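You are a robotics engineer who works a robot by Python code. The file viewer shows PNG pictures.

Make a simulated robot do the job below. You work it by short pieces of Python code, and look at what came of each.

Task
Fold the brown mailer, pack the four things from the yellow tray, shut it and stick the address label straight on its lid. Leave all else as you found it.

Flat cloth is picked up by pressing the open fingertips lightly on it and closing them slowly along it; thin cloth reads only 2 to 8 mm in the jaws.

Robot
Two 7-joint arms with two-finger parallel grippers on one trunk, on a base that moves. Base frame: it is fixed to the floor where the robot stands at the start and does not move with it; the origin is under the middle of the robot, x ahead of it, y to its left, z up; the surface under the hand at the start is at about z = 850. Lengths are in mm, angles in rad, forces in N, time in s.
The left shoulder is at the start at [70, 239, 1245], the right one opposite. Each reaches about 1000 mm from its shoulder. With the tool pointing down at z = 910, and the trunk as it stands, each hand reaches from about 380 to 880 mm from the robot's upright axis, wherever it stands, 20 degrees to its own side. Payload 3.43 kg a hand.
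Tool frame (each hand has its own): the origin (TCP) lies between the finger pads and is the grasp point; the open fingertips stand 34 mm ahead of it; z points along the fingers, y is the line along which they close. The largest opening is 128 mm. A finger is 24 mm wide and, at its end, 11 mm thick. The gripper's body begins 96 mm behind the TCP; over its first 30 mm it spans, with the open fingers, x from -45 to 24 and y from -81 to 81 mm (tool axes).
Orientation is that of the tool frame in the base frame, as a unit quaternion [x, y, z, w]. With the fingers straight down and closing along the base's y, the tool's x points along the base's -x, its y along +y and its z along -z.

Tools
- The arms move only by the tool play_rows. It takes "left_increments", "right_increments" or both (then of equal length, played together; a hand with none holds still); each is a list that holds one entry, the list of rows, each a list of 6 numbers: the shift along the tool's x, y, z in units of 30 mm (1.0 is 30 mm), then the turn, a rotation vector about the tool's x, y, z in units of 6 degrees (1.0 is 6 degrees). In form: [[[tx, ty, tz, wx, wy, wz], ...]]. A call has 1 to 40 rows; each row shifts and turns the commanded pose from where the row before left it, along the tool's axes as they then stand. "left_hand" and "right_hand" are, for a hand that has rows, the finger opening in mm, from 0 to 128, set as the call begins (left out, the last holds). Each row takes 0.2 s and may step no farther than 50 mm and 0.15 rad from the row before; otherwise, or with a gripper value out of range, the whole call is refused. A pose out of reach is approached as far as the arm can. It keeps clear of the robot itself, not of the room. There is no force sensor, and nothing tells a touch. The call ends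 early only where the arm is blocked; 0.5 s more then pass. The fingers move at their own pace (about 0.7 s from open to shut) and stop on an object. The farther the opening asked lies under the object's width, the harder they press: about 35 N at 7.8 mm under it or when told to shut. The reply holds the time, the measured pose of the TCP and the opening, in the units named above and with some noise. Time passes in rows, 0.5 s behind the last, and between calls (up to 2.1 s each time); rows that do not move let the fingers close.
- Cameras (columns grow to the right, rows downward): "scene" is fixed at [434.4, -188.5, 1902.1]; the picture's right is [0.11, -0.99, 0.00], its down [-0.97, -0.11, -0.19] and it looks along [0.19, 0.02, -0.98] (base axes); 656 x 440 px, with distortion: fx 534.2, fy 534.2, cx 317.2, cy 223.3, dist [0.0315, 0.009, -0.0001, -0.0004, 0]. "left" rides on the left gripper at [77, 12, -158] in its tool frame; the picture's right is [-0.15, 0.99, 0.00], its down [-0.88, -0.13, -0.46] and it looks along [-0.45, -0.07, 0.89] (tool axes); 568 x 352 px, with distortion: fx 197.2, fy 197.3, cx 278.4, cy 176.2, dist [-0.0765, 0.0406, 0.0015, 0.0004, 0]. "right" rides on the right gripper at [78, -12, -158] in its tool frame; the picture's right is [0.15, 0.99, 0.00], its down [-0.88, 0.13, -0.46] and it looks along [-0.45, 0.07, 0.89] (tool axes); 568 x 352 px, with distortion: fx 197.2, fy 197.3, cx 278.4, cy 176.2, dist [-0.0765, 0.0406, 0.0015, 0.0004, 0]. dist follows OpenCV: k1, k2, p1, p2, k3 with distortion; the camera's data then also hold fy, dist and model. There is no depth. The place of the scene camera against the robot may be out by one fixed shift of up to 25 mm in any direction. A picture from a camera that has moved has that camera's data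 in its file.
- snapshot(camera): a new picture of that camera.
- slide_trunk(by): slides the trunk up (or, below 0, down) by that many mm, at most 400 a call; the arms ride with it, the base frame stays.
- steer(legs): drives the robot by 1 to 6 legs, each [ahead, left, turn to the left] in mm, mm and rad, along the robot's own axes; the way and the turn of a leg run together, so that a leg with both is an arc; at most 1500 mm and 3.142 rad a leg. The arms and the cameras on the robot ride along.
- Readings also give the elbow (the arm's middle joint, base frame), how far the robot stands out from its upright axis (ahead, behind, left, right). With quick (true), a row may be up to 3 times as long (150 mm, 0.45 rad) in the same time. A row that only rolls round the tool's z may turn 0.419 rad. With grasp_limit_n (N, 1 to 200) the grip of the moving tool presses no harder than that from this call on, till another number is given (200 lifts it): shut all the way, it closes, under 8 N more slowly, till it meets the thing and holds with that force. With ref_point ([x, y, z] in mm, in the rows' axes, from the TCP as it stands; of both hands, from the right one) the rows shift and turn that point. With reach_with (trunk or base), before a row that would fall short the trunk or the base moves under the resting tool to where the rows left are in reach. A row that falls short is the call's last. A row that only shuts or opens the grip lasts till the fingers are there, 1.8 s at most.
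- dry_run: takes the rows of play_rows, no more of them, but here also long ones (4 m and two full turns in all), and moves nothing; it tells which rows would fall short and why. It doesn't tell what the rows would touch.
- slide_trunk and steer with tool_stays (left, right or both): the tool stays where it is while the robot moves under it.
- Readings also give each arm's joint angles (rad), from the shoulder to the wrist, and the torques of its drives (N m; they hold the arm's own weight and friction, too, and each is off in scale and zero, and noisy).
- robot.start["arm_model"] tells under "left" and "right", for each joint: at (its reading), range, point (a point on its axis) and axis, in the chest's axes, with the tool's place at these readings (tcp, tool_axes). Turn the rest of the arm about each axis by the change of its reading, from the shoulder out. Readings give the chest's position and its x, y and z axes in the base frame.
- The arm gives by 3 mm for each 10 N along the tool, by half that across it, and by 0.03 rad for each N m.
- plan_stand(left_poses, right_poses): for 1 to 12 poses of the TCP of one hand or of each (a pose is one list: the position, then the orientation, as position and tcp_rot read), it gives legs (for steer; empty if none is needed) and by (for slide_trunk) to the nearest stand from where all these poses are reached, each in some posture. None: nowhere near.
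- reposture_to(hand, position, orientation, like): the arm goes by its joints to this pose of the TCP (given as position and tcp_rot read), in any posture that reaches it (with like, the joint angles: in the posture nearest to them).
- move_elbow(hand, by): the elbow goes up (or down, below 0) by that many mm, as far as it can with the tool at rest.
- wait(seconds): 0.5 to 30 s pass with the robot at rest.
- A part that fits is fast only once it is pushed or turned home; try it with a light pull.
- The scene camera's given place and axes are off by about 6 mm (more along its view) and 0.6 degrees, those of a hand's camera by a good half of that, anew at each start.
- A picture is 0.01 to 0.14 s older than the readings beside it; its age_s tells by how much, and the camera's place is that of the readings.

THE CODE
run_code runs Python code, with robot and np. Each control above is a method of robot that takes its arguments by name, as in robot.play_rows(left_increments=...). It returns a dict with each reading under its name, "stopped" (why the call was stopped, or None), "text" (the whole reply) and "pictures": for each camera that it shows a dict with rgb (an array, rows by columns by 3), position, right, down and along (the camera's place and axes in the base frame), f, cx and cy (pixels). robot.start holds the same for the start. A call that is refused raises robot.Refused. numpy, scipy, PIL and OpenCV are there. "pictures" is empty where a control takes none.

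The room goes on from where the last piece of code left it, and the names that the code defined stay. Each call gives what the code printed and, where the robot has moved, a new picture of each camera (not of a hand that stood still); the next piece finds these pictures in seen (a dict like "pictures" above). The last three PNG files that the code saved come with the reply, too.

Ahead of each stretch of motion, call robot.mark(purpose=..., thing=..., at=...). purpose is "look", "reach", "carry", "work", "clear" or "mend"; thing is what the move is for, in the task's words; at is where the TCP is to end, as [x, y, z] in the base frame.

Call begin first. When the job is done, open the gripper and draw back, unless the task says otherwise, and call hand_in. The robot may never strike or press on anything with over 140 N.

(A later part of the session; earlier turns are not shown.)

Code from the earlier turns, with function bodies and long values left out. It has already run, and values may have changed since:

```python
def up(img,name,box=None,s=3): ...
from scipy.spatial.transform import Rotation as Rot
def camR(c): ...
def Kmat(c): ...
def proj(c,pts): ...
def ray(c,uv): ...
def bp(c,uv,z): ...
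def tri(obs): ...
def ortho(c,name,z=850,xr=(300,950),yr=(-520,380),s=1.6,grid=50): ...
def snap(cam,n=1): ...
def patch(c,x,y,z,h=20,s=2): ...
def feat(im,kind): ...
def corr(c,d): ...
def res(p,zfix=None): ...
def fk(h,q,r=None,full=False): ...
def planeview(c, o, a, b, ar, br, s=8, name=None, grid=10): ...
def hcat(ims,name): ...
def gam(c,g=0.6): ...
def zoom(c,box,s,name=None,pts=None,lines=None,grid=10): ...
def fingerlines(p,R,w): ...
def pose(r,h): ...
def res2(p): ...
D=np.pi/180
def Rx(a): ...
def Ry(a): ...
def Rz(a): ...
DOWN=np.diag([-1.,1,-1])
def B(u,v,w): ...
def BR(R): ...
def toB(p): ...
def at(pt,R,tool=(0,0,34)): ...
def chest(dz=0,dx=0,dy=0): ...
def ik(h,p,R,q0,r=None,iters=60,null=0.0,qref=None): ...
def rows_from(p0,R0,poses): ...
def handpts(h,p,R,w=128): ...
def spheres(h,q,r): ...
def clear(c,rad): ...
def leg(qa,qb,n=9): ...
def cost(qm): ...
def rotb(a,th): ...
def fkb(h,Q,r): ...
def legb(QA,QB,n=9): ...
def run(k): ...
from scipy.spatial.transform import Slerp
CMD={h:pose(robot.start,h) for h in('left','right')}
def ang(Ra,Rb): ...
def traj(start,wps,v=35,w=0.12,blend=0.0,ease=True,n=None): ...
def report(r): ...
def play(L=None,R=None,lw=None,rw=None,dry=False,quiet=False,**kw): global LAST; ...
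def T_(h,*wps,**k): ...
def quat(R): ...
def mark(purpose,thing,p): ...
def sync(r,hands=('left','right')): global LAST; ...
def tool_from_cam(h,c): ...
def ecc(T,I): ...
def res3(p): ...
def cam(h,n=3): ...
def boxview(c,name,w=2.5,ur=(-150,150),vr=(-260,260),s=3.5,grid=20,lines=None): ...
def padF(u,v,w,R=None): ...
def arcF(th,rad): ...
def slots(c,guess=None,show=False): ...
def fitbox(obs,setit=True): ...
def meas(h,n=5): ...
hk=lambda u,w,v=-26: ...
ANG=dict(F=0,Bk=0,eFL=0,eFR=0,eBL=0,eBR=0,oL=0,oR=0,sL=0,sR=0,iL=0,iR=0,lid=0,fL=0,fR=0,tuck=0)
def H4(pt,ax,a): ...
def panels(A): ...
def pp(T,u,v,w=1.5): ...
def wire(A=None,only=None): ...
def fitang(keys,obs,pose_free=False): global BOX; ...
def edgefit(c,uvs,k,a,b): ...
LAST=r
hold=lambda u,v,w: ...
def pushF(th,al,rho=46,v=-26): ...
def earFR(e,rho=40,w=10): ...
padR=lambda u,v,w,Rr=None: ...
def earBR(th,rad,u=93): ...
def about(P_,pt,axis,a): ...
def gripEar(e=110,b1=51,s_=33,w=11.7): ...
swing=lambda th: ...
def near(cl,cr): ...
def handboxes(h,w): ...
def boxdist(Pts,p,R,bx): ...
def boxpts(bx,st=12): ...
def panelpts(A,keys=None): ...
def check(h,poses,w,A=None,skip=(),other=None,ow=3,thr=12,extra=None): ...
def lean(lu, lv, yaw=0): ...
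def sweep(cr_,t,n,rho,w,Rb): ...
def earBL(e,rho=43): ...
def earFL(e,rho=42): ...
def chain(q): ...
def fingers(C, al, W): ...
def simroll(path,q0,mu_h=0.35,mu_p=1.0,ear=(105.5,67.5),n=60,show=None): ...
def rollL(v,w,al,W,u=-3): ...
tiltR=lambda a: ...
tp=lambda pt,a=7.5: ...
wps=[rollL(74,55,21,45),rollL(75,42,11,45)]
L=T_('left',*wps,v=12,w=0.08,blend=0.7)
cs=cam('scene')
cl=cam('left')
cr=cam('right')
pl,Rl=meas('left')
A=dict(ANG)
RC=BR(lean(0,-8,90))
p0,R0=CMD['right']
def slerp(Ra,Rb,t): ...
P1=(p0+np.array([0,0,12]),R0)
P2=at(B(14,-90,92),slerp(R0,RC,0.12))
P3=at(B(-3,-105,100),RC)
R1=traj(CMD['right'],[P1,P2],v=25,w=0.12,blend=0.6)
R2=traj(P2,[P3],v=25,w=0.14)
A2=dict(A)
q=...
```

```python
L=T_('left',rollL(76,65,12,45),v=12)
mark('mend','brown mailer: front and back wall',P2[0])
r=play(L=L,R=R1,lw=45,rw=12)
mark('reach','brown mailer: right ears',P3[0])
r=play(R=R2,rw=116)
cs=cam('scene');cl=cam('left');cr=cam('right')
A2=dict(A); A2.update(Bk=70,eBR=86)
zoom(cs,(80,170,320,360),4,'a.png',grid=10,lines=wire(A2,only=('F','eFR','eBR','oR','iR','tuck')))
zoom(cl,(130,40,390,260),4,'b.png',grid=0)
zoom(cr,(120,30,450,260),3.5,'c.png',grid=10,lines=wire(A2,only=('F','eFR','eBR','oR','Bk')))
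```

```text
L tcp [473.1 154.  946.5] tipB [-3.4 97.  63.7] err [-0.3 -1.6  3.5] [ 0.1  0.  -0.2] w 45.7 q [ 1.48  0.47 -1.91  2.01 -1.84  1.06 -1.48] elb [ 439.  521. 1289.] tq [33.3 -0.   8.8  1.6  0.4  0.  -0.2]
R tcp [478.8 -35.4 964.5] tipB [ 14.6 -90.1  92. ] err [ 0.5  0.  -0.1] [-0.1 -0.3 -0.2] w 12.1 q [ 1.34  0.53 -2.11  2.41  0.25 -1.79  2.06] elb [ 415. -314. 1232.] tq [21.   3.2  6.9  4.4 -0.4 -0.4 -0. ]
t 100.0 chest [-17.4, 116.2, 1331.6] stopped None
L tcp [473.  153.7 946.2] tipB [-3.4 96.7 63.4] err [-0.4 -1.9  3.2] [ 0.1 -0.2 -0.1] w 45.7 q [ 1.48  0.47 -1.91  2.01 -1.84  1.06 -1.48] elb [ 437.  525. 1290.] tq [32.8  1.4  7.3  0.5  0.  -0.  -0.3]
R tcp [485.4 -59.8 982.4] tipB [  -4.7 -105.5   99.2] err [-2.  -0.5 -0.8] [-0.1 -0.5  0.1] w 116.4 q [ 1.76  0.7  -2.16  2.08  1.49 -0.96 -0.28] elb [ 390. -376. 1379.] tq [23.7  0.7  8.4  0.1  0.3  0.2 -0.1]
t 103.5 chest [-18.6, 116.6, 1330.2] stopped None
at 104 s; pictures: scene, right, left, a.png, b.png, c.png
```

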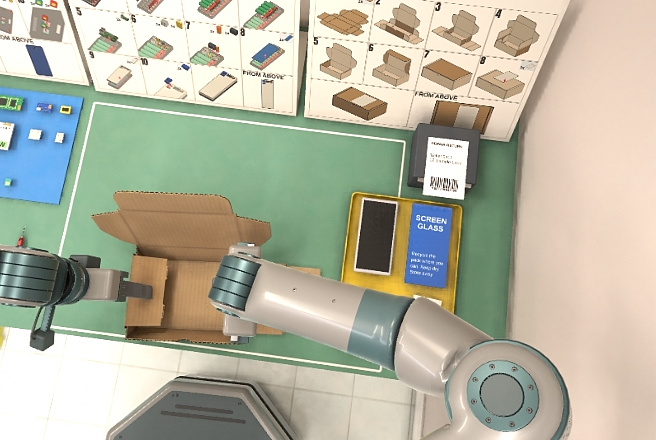

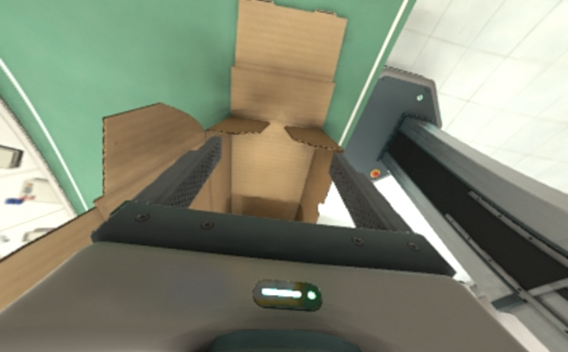

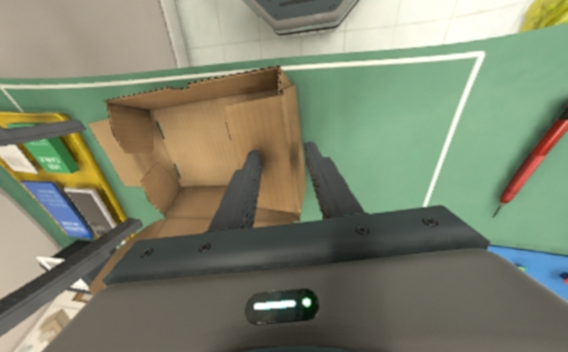

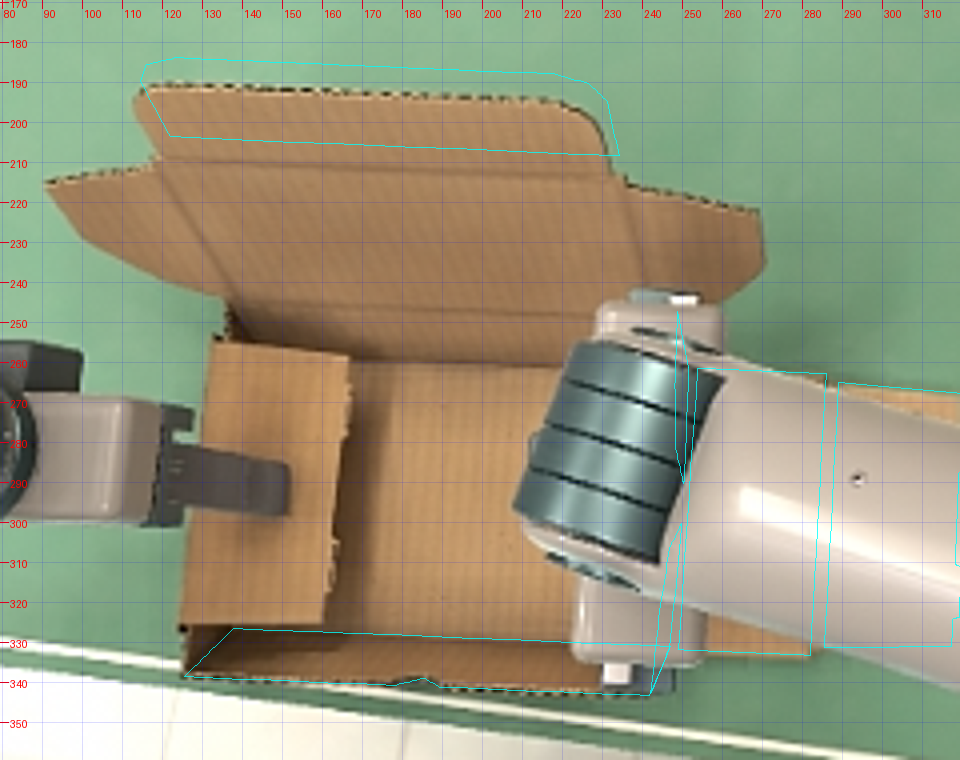

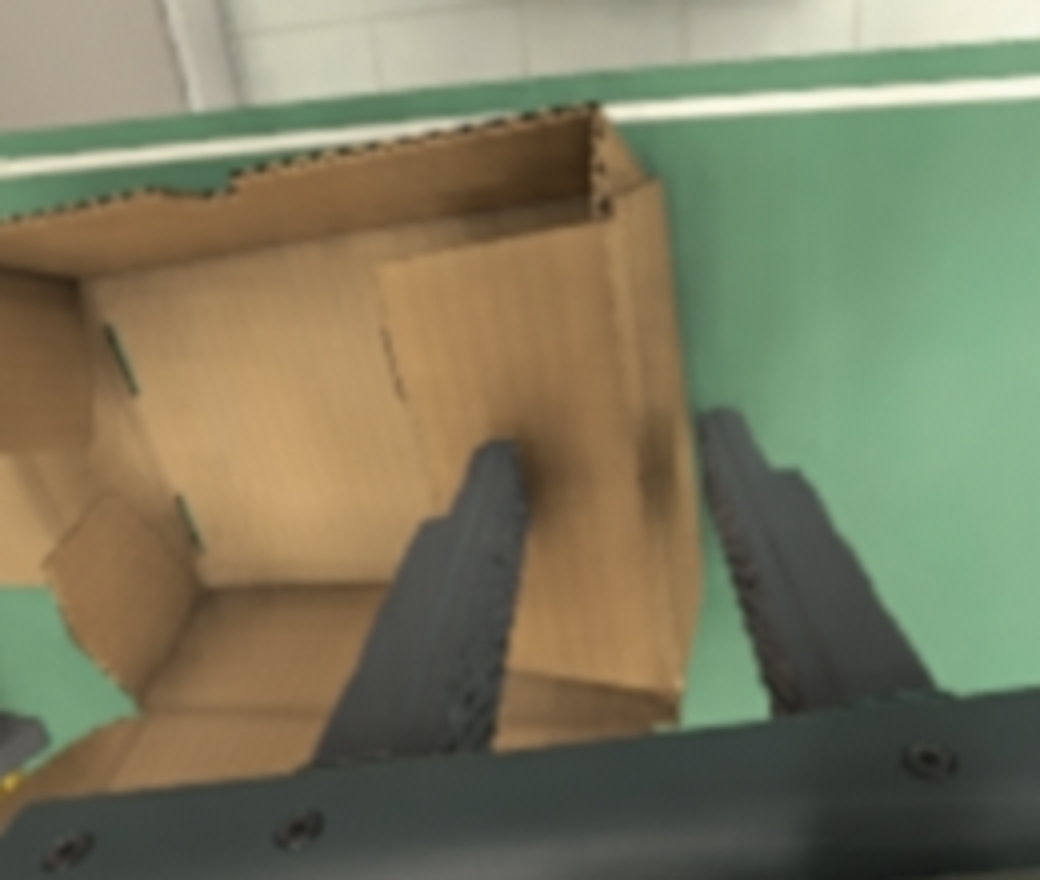

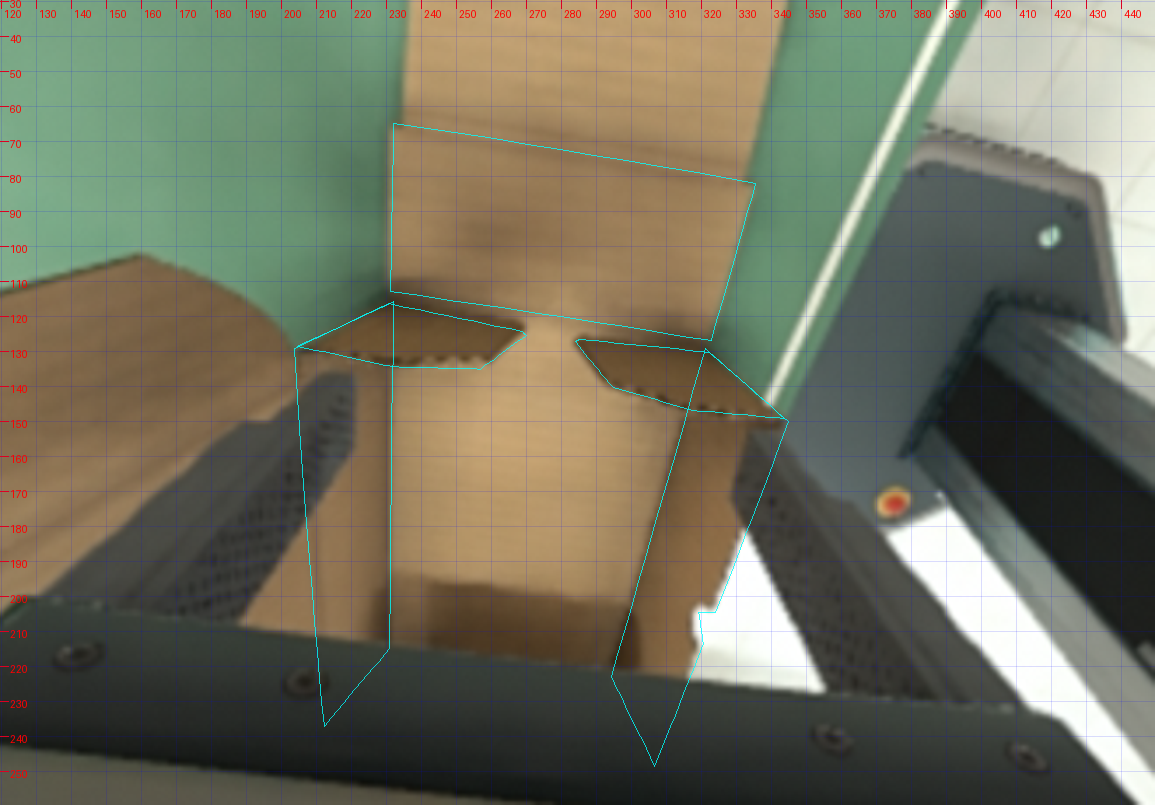

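```python
Pa=at(B(-2,-106,64),RC); Pb=at(B(-2,-106,56.5),RC)
mark('work','brown mailer: front and back wall',Pb[0])
r=play(R=T_('right',Pa,v=16),rw=116)
r=play(R=T_('right',Pb,v=5),rw=74)
cs=cam('scene');cl=cam('left');cr=cam('right')
A2=dict(A); A2.update(Bk=90,F=90,eBR=88,eFR=88)
zoom(cs,(80,170,320,360),4,'a.png',grid=10,lines=wire(A2,only=('F','oR','iR','tuck','iL')))
zoom(cl,(130,40,390,260),4,'b.png',grid=0,lines=wire(A2,only=('F','eFR','eBR')))
zoom(cr,(120,30,450,260),3.5,'c.png',grid=10,lines=wire(A2,only=('F','eFR','eBR','oR','Bk')))
```

```text
L tcp [473.  153.8 946.2] tipB [-3.4 96.7 63.5] err [-0.4 -1.8  3.2] [-0.1 -0.2 -0.1] w 45.9 q [ 1.48  0.47 -1.91  2.01 -1.84  1.06 -1.48] elb [ 437.  525. 1290.] tq [32.   0.6  7.6  0.8  0.2  0.1 -0.4]
R tcp [486.6 -59.9 949.6] tipB [  -3.6 -105.7   66.4] err [-1.9  0.3  2.4] [-0.1 -0.5  0.1] w 116.4 q [ 1.69  0.68 -2.17  2.04  1.43 -0.92 -0.28] elb [ 394. -373. 1355.] tq [20.1  0.5  6.9  1.1  0.4  0.3 -0. ]
t 104.7 chest [-18.9, 116.8, 1330.4] stopped None
L tcp [472.9 155.9 944.9] tipB [-3.4 99.  62.1] err [-0.5  0.3  1.9] [ 0.2 -0.2 -0.1] w 45.7 q [ 1.48  0.47 -1.91  2.01 -1.84  1.06 -1.48] elb [ 439.  521. 1286.] tq [34.2  0.3  9.2  1.6  0.4 -0.3 -0.3]
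R tcp [487.5 -61.1 945. ] tipB [  -2.5 -106.8   61.8] err [-1.  -0.9  5.3] [ 0.1 -0.8  0.1] w 72.7 q [ 1.68  0.68 -2.17  2.04  1.42 -0.92 -0.28] elb [ 398. -373. 1350.] tq [15.5  1.4  3.4  0.5  0.2  0.2 -0. ]
t 105.7 chest [-20.1, 117.5, 1332.0] stopped None
at 106 s; pictures: scene, right, a.png, b.png, c.png
```

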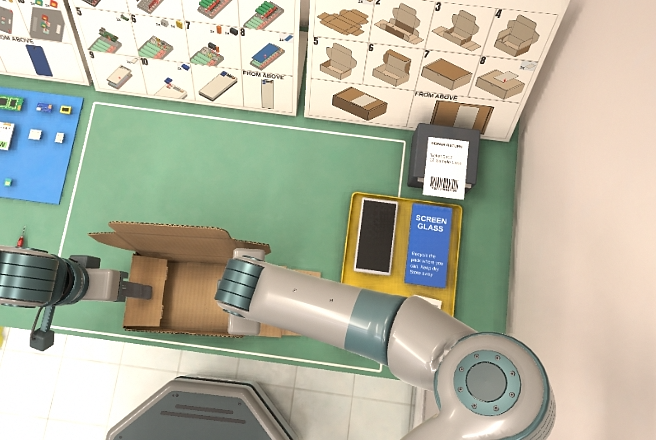

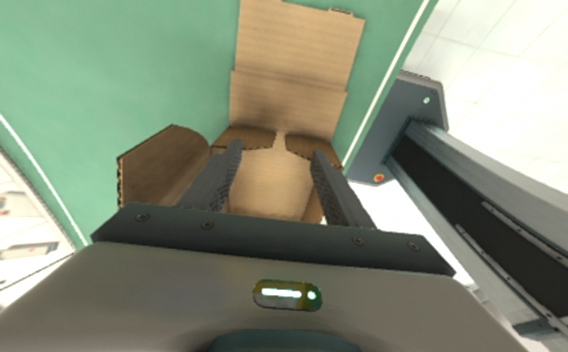

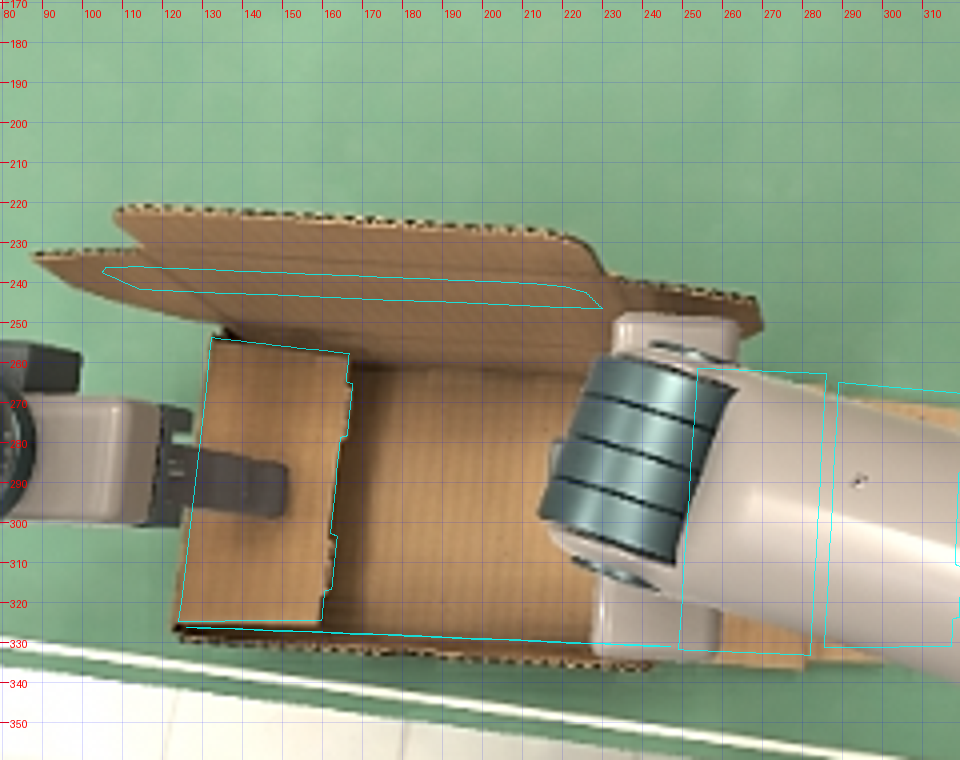

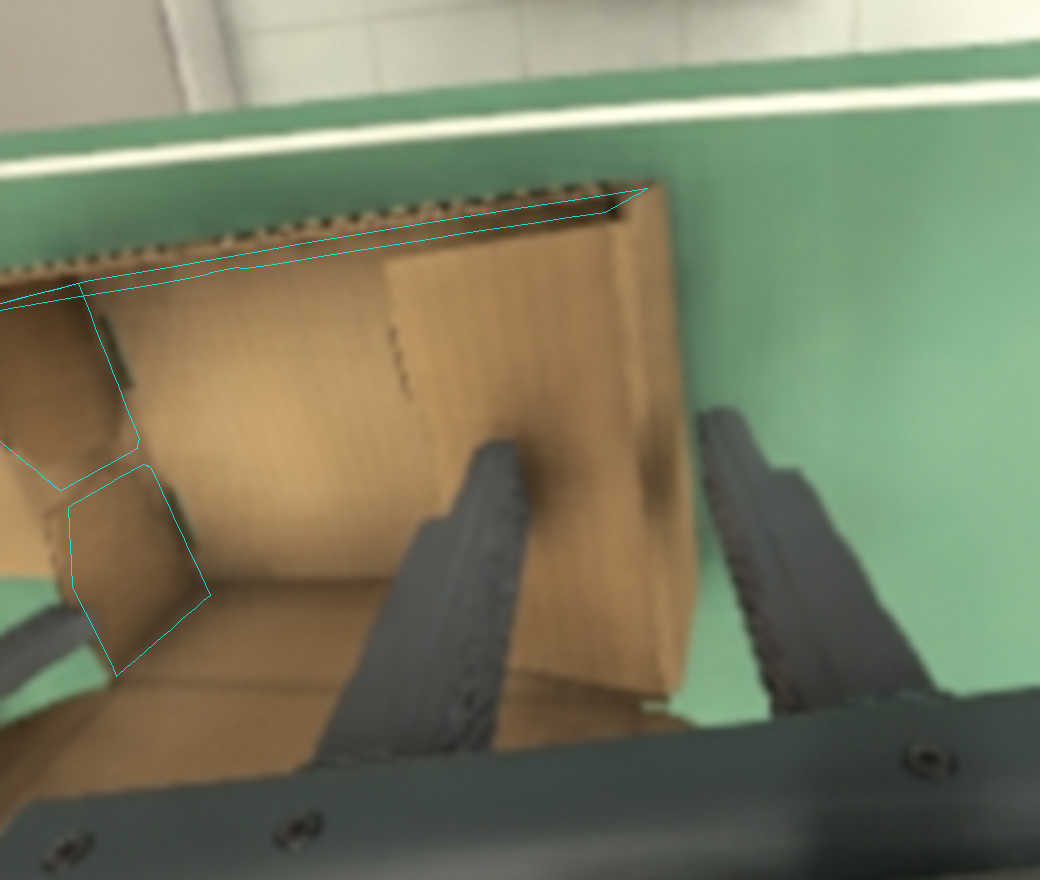

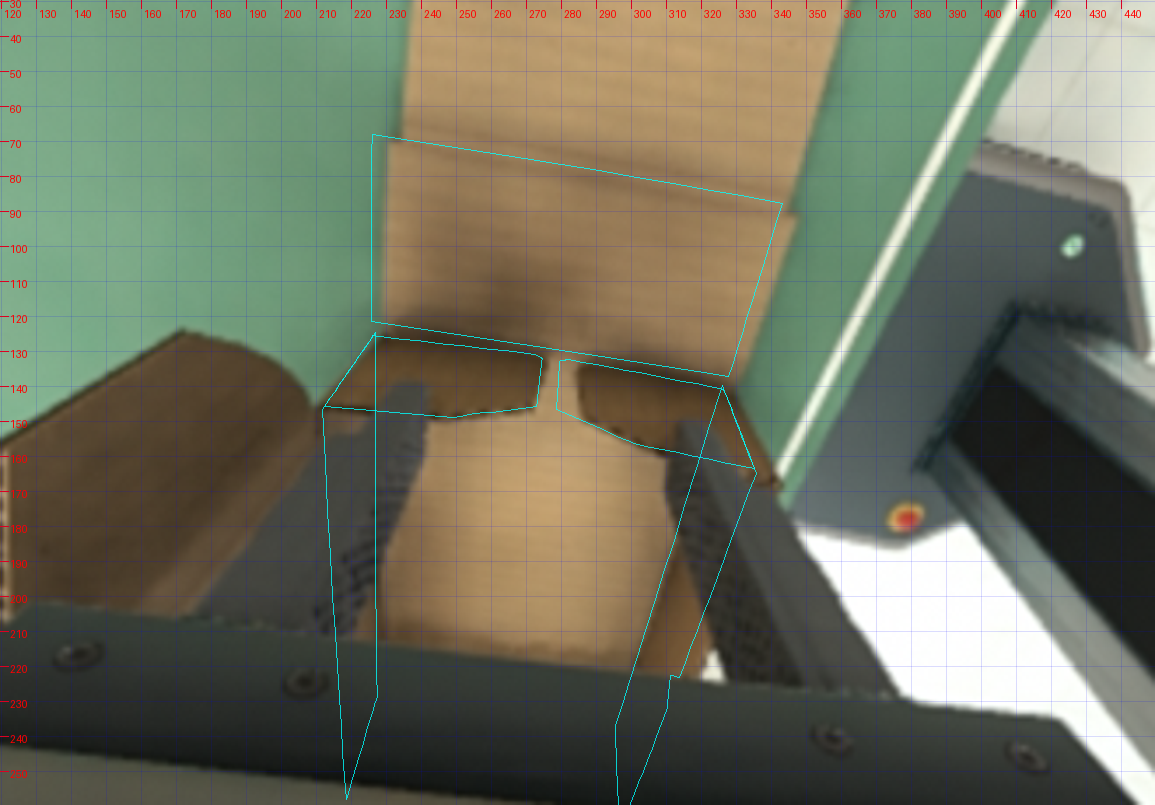

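```python
zoom(cl,(140,70,310,230),6,'b.png',grid=10)
zoom(cr,(150,0,380,190),5,'c.png',grid=10)
zoom(cs,(230,250,340,350),8,'a.png',grid=10)
```

```text
at 106 s; pictures: b.png, c.png, a.png
```

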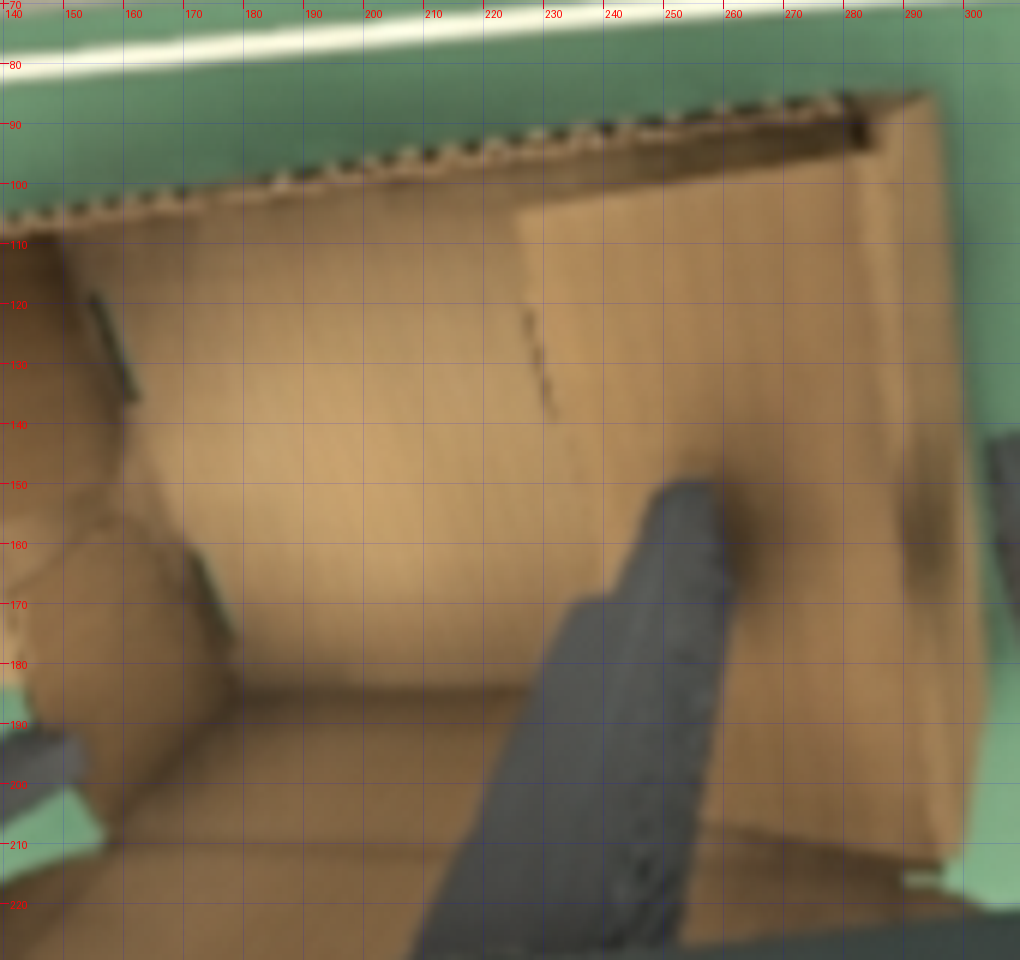

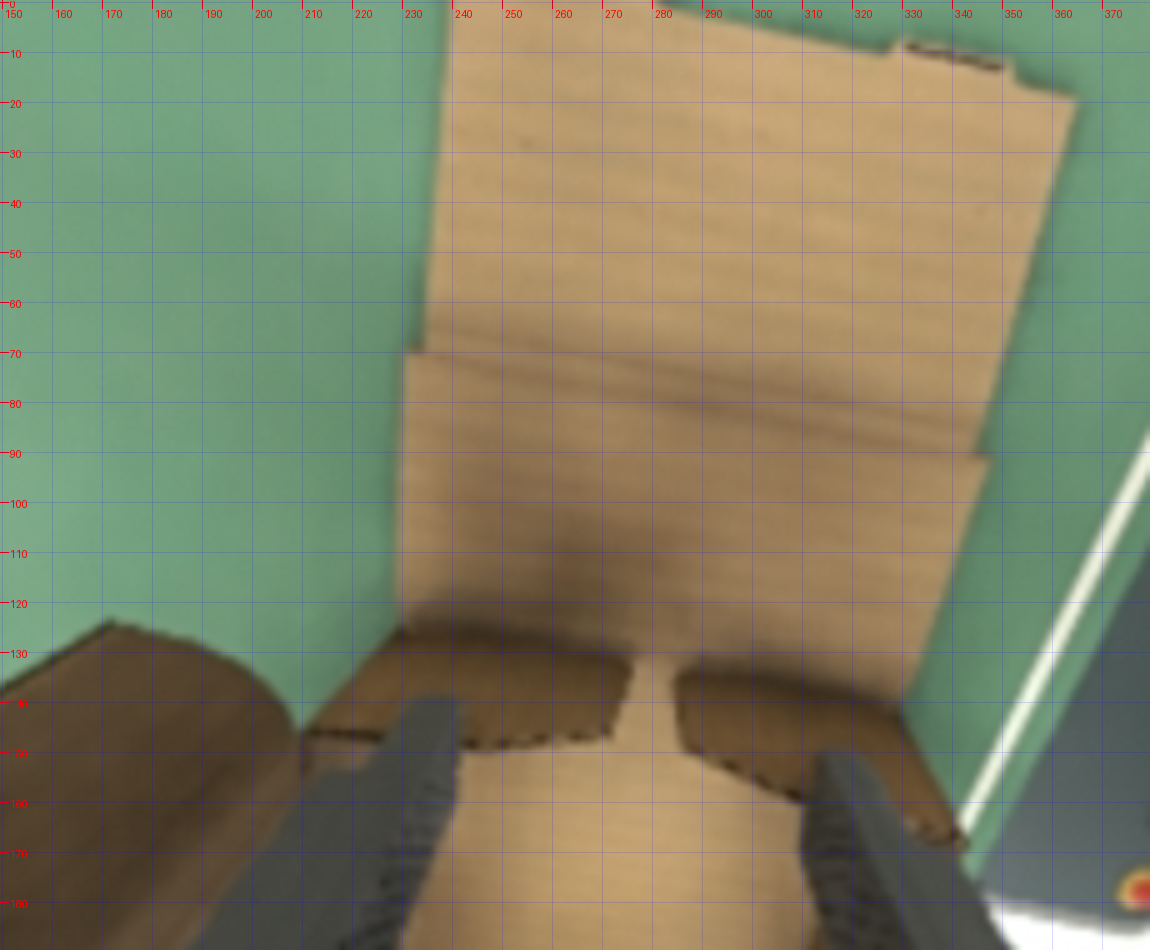

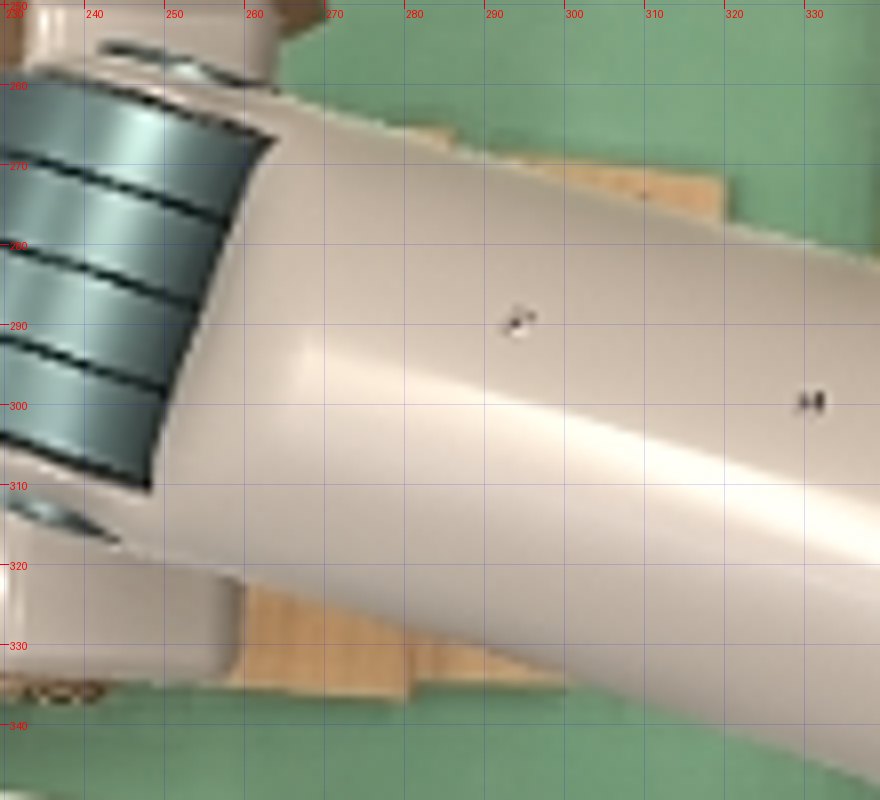

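```python
ANG.update(F=85,Bk=85,eBR=86,eFR=86,oL=90,sL=40,iL=60)
obs=[(cr,(230.3,70),'oR',(68,-172)),(cr,(347.5,91.5),'oR',(-68,-172)),(cr,(365,19),'iR',(-61,-239.5)),
(cs,(286.2,266),'oR',(68,-172)),(cs,(280.7,337),'oR',(-68,-172)),(cs,(320,271.8),'iR',(61,-239.5)),
(cl,(294.8,85),'oL',(-68,108.7)),(cl,(280,86.5),'F',(-130,104.7)),(cr,(341.5,168),'F',(-130,-104.7)),(cr,(210,146.5),'Bk',(129.5,-104.7)),(cl,(290,216),'Bk',(129.5,97.5)),
(cr,(272,146.8),'eBR',(112,-168)),(cr,(286,149.3),'eFR',(-112,-168)),(cl,(225,105),'iL',(-61,239.5)),(cl,(282.3,95),'sL',(-64,178.5)),(cl,(299.5,212),'oL',(68,172)),(cl,(304,184),'oL',(68,108.7))]
fitang(['F','Bk','eBR','eFR','oL','sL','iL'],obs,True)
pl,Rl=meas('left'); print('inner corner',toB(pl+Rl@np.array([0,-23,34])))
pr,Rr=meas('right'); print('right',toB(pr+Rr@np.array([0,-36.5,34])),toB(pr+Rr@np.array([0,36.5,34])))
```

```text
{'F': 86.4, 'Bk': 83.8, 'eBR': 85.9, 'eFR': 87.2, 'oL': 90.7, 'sL': 26.6, 'iL': 71.0} {'c': array([480.442,  50.988, 849.5  ]), 'a': np.float64(2.6565005591242814)} res [ 0.8 -1.7 -0.1 -1.2 -0.  -0.9 -0.1 -0.1  0.2 -0.5  0.1 -0.2  1.5 -1.1  2.3  0.   1.1 -0.6 -0.2 -1.1  1.3 -0.8  0.1  0.  -0.7 -0.2 -0.1 -0.2  0.   0.  -0.
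  0.3  1.   0.7]
inner corner [-2.959 73.291 67.467]
right [  39.326 -104.975   64.533] [ -33.649 -106.513   63.443]
at 106 s; pictures: none, as the robot has not moved
```

```python
p,R_=CMD['right']; Pc=(p+BR(np.eye(3))@np.array([-1.5,0,-1.5]),R_)
L=[CMD['left']]*2+T_('left',rollL(74,56,12,45),v=7)
mark('work','brown mailer: left side wall',rollL(75,42,9,45)[0])
r=play(L=L,R=T_('right',Pc,v=3),lw=45,rw=62)
e=pose(r,'left')[0]-CMD['left'][0]
if e[2]<5:
    r=play(L=T_('left',rollL(75,42,9,45),v=9),lw=45)
cs=cam('scene');cl=cam('left');cr=cam('right')
zoom(cs,(80,200,300,360),4,'a.png',grid=10)
zoom(cl,(140,50,350,250),5,'b.png',grid=10)
zoom(cr,(150,60,380,240),5,'c.png',grid=10)
```

```text
L tcp [471.5 152.6 935.3] tipB [-4.1 94.7 52.6] err [-1.1 -1.7  1.3] [-0.2 -0.2  0. ] w 45.7 q [ 1.46  0.47 -1.92  2.   -1.85  1.05 -1.5 ] elb [ 440.  520. 1279.] tq [33.1  1.3  8.1  0.8  0.4 -0.2 -0.4]
R tcp [487.6 -60.7 943.4] tipB [   2.3 -107.1   60.2] err [ 0.6 -0.4  5.2] [ 0.1 -0.8  0.1] w 61.4 q [ 1.68  0.68 -2.17  2.04  1.42 -0.92 -0.28] elb [ 394. -375. 1351.] tq [16.5  1.7  4.3  0.2  0.1  0.1  0. ]
t 107.2 chest [-20.3, 117.4, 1331.8] stopped None
L tcp [471.1 152.9 923.1] tipB [-4.7 96.7 40.1] err [-1.6 -0.9  1.6] [-0.4  0.2 -0.1] w 45.9 q [ 1.46  0.43 -1.93  1.97 -1.85  1.08 -1.49] elb [ 443.  508. 1278.] tq [33.6  1.4  7.8  1.6  0.1  0.4 -0.3]
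R tcp [487.6 -60.8 943.4] tipB [   2.3 -107.2   60.2] err [ 0.6 -0.5  5.2] [ 0.2 -0.7 -0. ] w 61.4 q [ 1.68  0.68 -2.17  2.04  1.42 -0.92 -0.28] elb [ 393. -374. 1353.] tq [15.9  1.4  3.6  0.1  0.   0.   0. ]
t 108.2 chest [-20.4, 117.2, 1331.8] stopped None
at 108 s; pictures: scene, right, left, a.png, b.png, c.png
```

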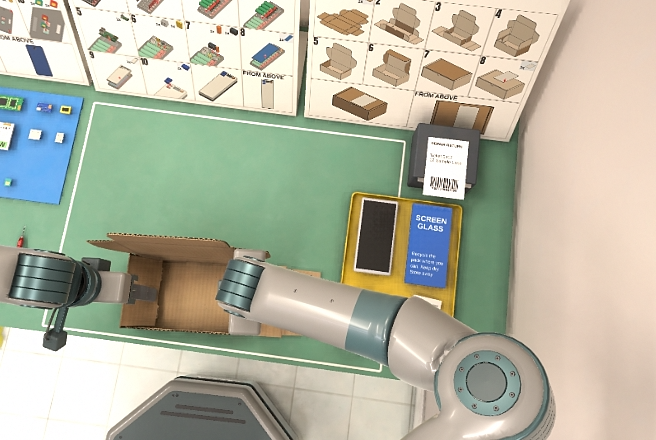

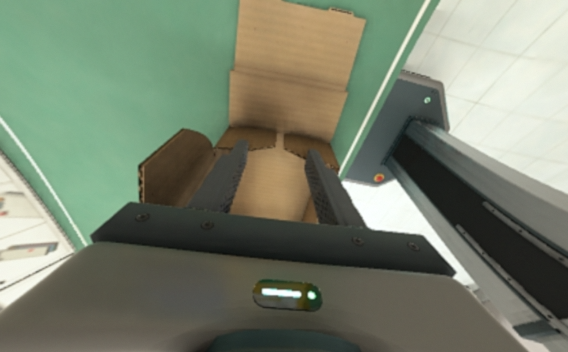

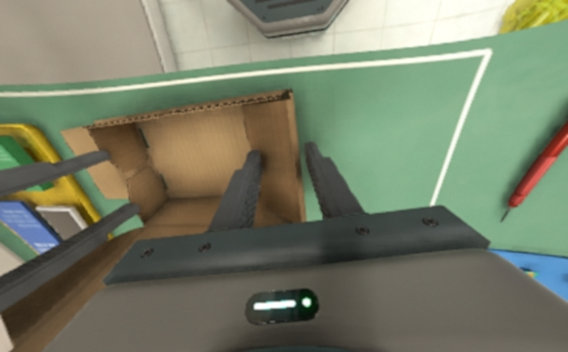

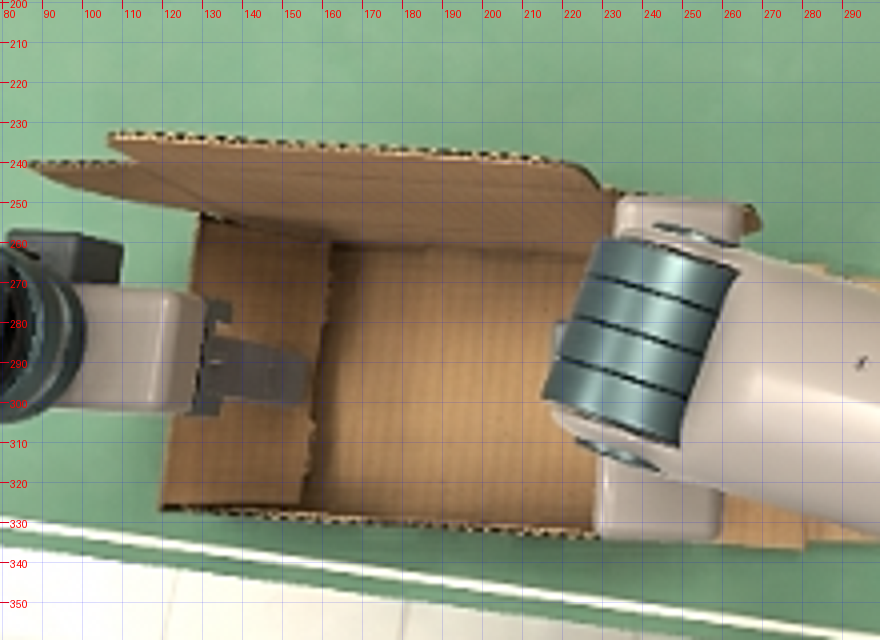

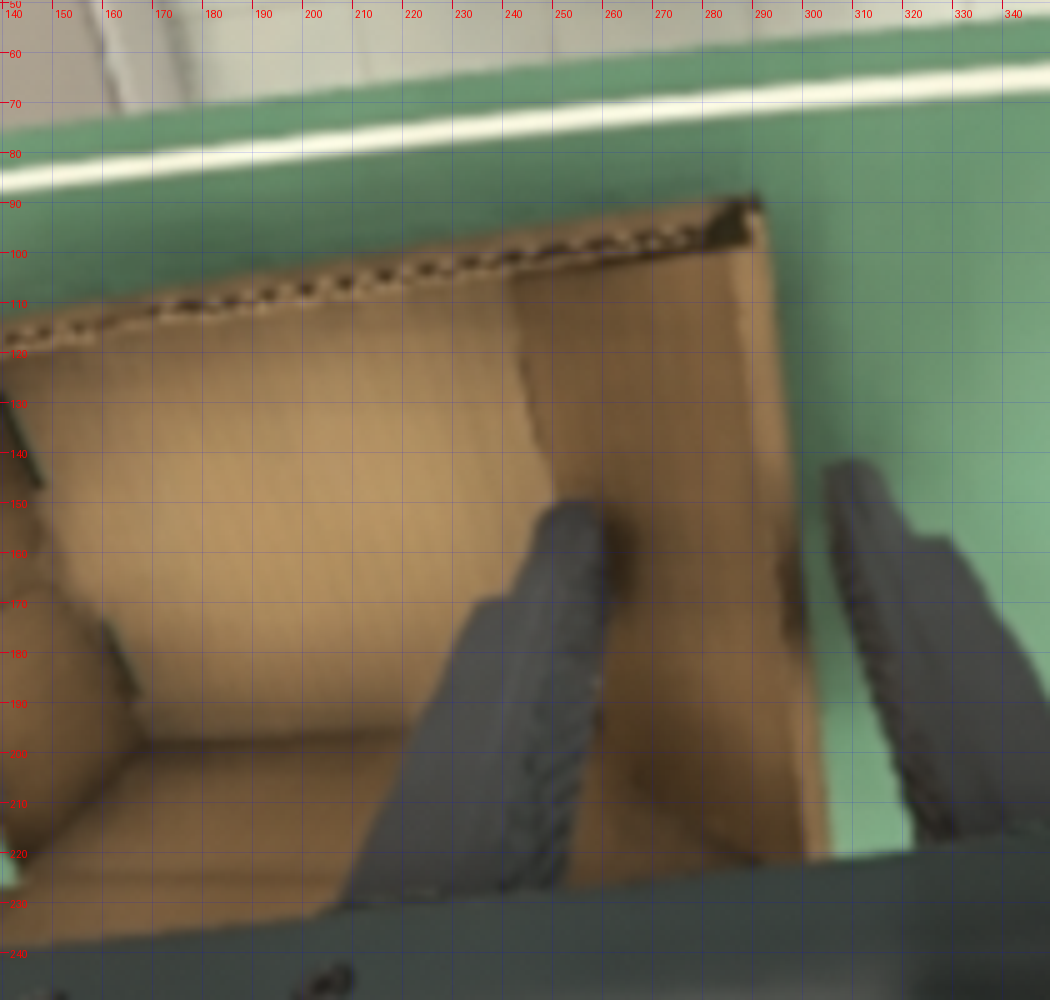

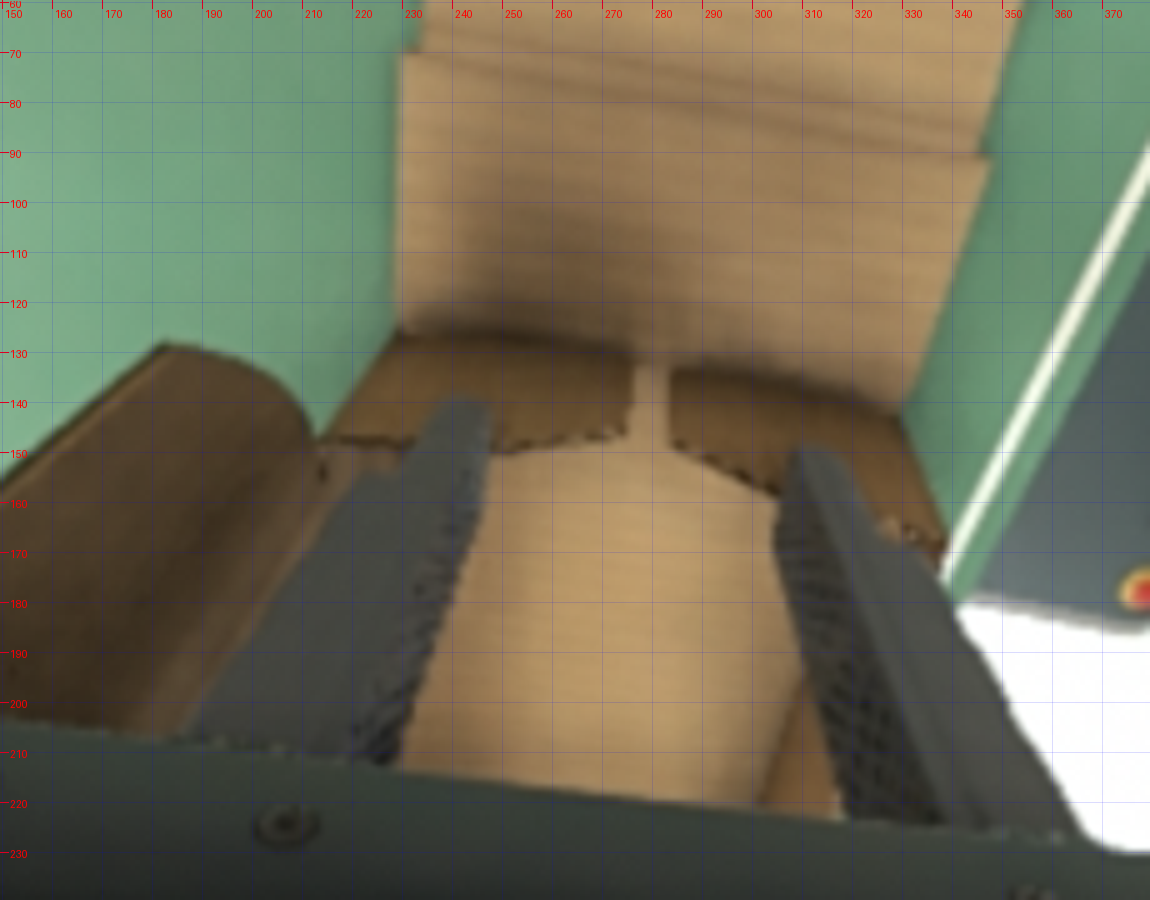

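```python
RD=BR(DOWN)
Ps=at(B(-2,104.8,28),RD)
mark('work','brown mailer: left side wall',at(B(-2,105.3,23),RD)[0])
r=play(L=T_('left',Ps,v=5,w=0.06),lw=32)
c1=cam('left')
L=T_('left',at(B(-2,105.3,24),RD),v=1.2)
r=play(L=L+[L[-1]]*2,lw=0,grasp_limit_n=12)
cs=cam('scene');cl=cam('left');cr=cam('right')
zoom(cs,(80,200,300,360),4,'a.png',grid=10)
hcat([zoom(c1,(200,60,340,240),5,grid=10),zoom(cl,(200,60,340,240),5,grid=10)],'b.png')
zoom(cr,(150,60,380,240),5,'c.png',grid=10)
print(r['text'][:300])
```

```text
L tcp [471.5 155.  913.6] tipB [ -4.3 104.3  30.1] err [-2.1 -0.6  2.1] [-0.   0.3 -0.1] w 31.8 q [ 1.48  0.33 -1.98  1.9  -1.8   1.19 -1.46] elb [ 459.  464. 1284.] tq [36.9  1.2  7.4  0.1 -0.   0.4 -0.3]
R tcp [487.6 -60.7 943.4] tipB [   2.3 -107.1   60.2] err [ 0.6 -0.4  5.2] [ 0.2 -0.7  0. ] w 61.4 q [ 1.67  0.68 -2.17  2.03  1.41 -0.91 -0.28] elb [ 395. -372. 1352.] tq [17.   2.3  3.   0.1  0.1  0.  -0. ]
t 109.7 chest [-19.8, 116.4, 1333.5] stopped None
L tcp [472.6 155.3 910.2] tipB [ -3.  104.7  26.7] err [-1.  -0.8  2.7] [ 0.2  0.  -0.3] w 13.4 q [ 1.48  0.32 -1.98  1.9  -1.82  1.19 -1.46] elb [ 458.  466. 1282.] tq [33.   0.4  7.4  0.9  0.3  0.2 -0.2]
R tcp [487.6 -60.5 943.4] tipB [   2.4 -106.9   60.2] err [ 0.6 -0.2  5.2] [ 0.2 -0.8  0.2] w 61.2 q [ 1.67  0.68 -2.17  2.03  1.41 -0.91 -0.28] elb [ 396. -375. 1347.] tq [16.6  1.8  3.3  0.3  0.2 -0.2  0.1]
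t 112.9 chest [-19.9, 116.5, 1333.5] stopped None
time_s: 112.9
left_position: [472.6, 155.3, 910.2]
left_tcp_rot: [-0.021, 1.0, 0.002, 0.0]
left_width: 13.4
left_joint angles: [1.477, 0.325, -1.983, 1.897, -1.817, 1.187, -1.461]
left_joint torques: [33.01, 0.36, 7.37, 0.94, 0.33, 0.15, -0.19]
left_elbow: [457.5, 465.7, 1281.9]
right_position: [487
at 115 s; pictures: scene, left, a.png, b.png, c.png
```

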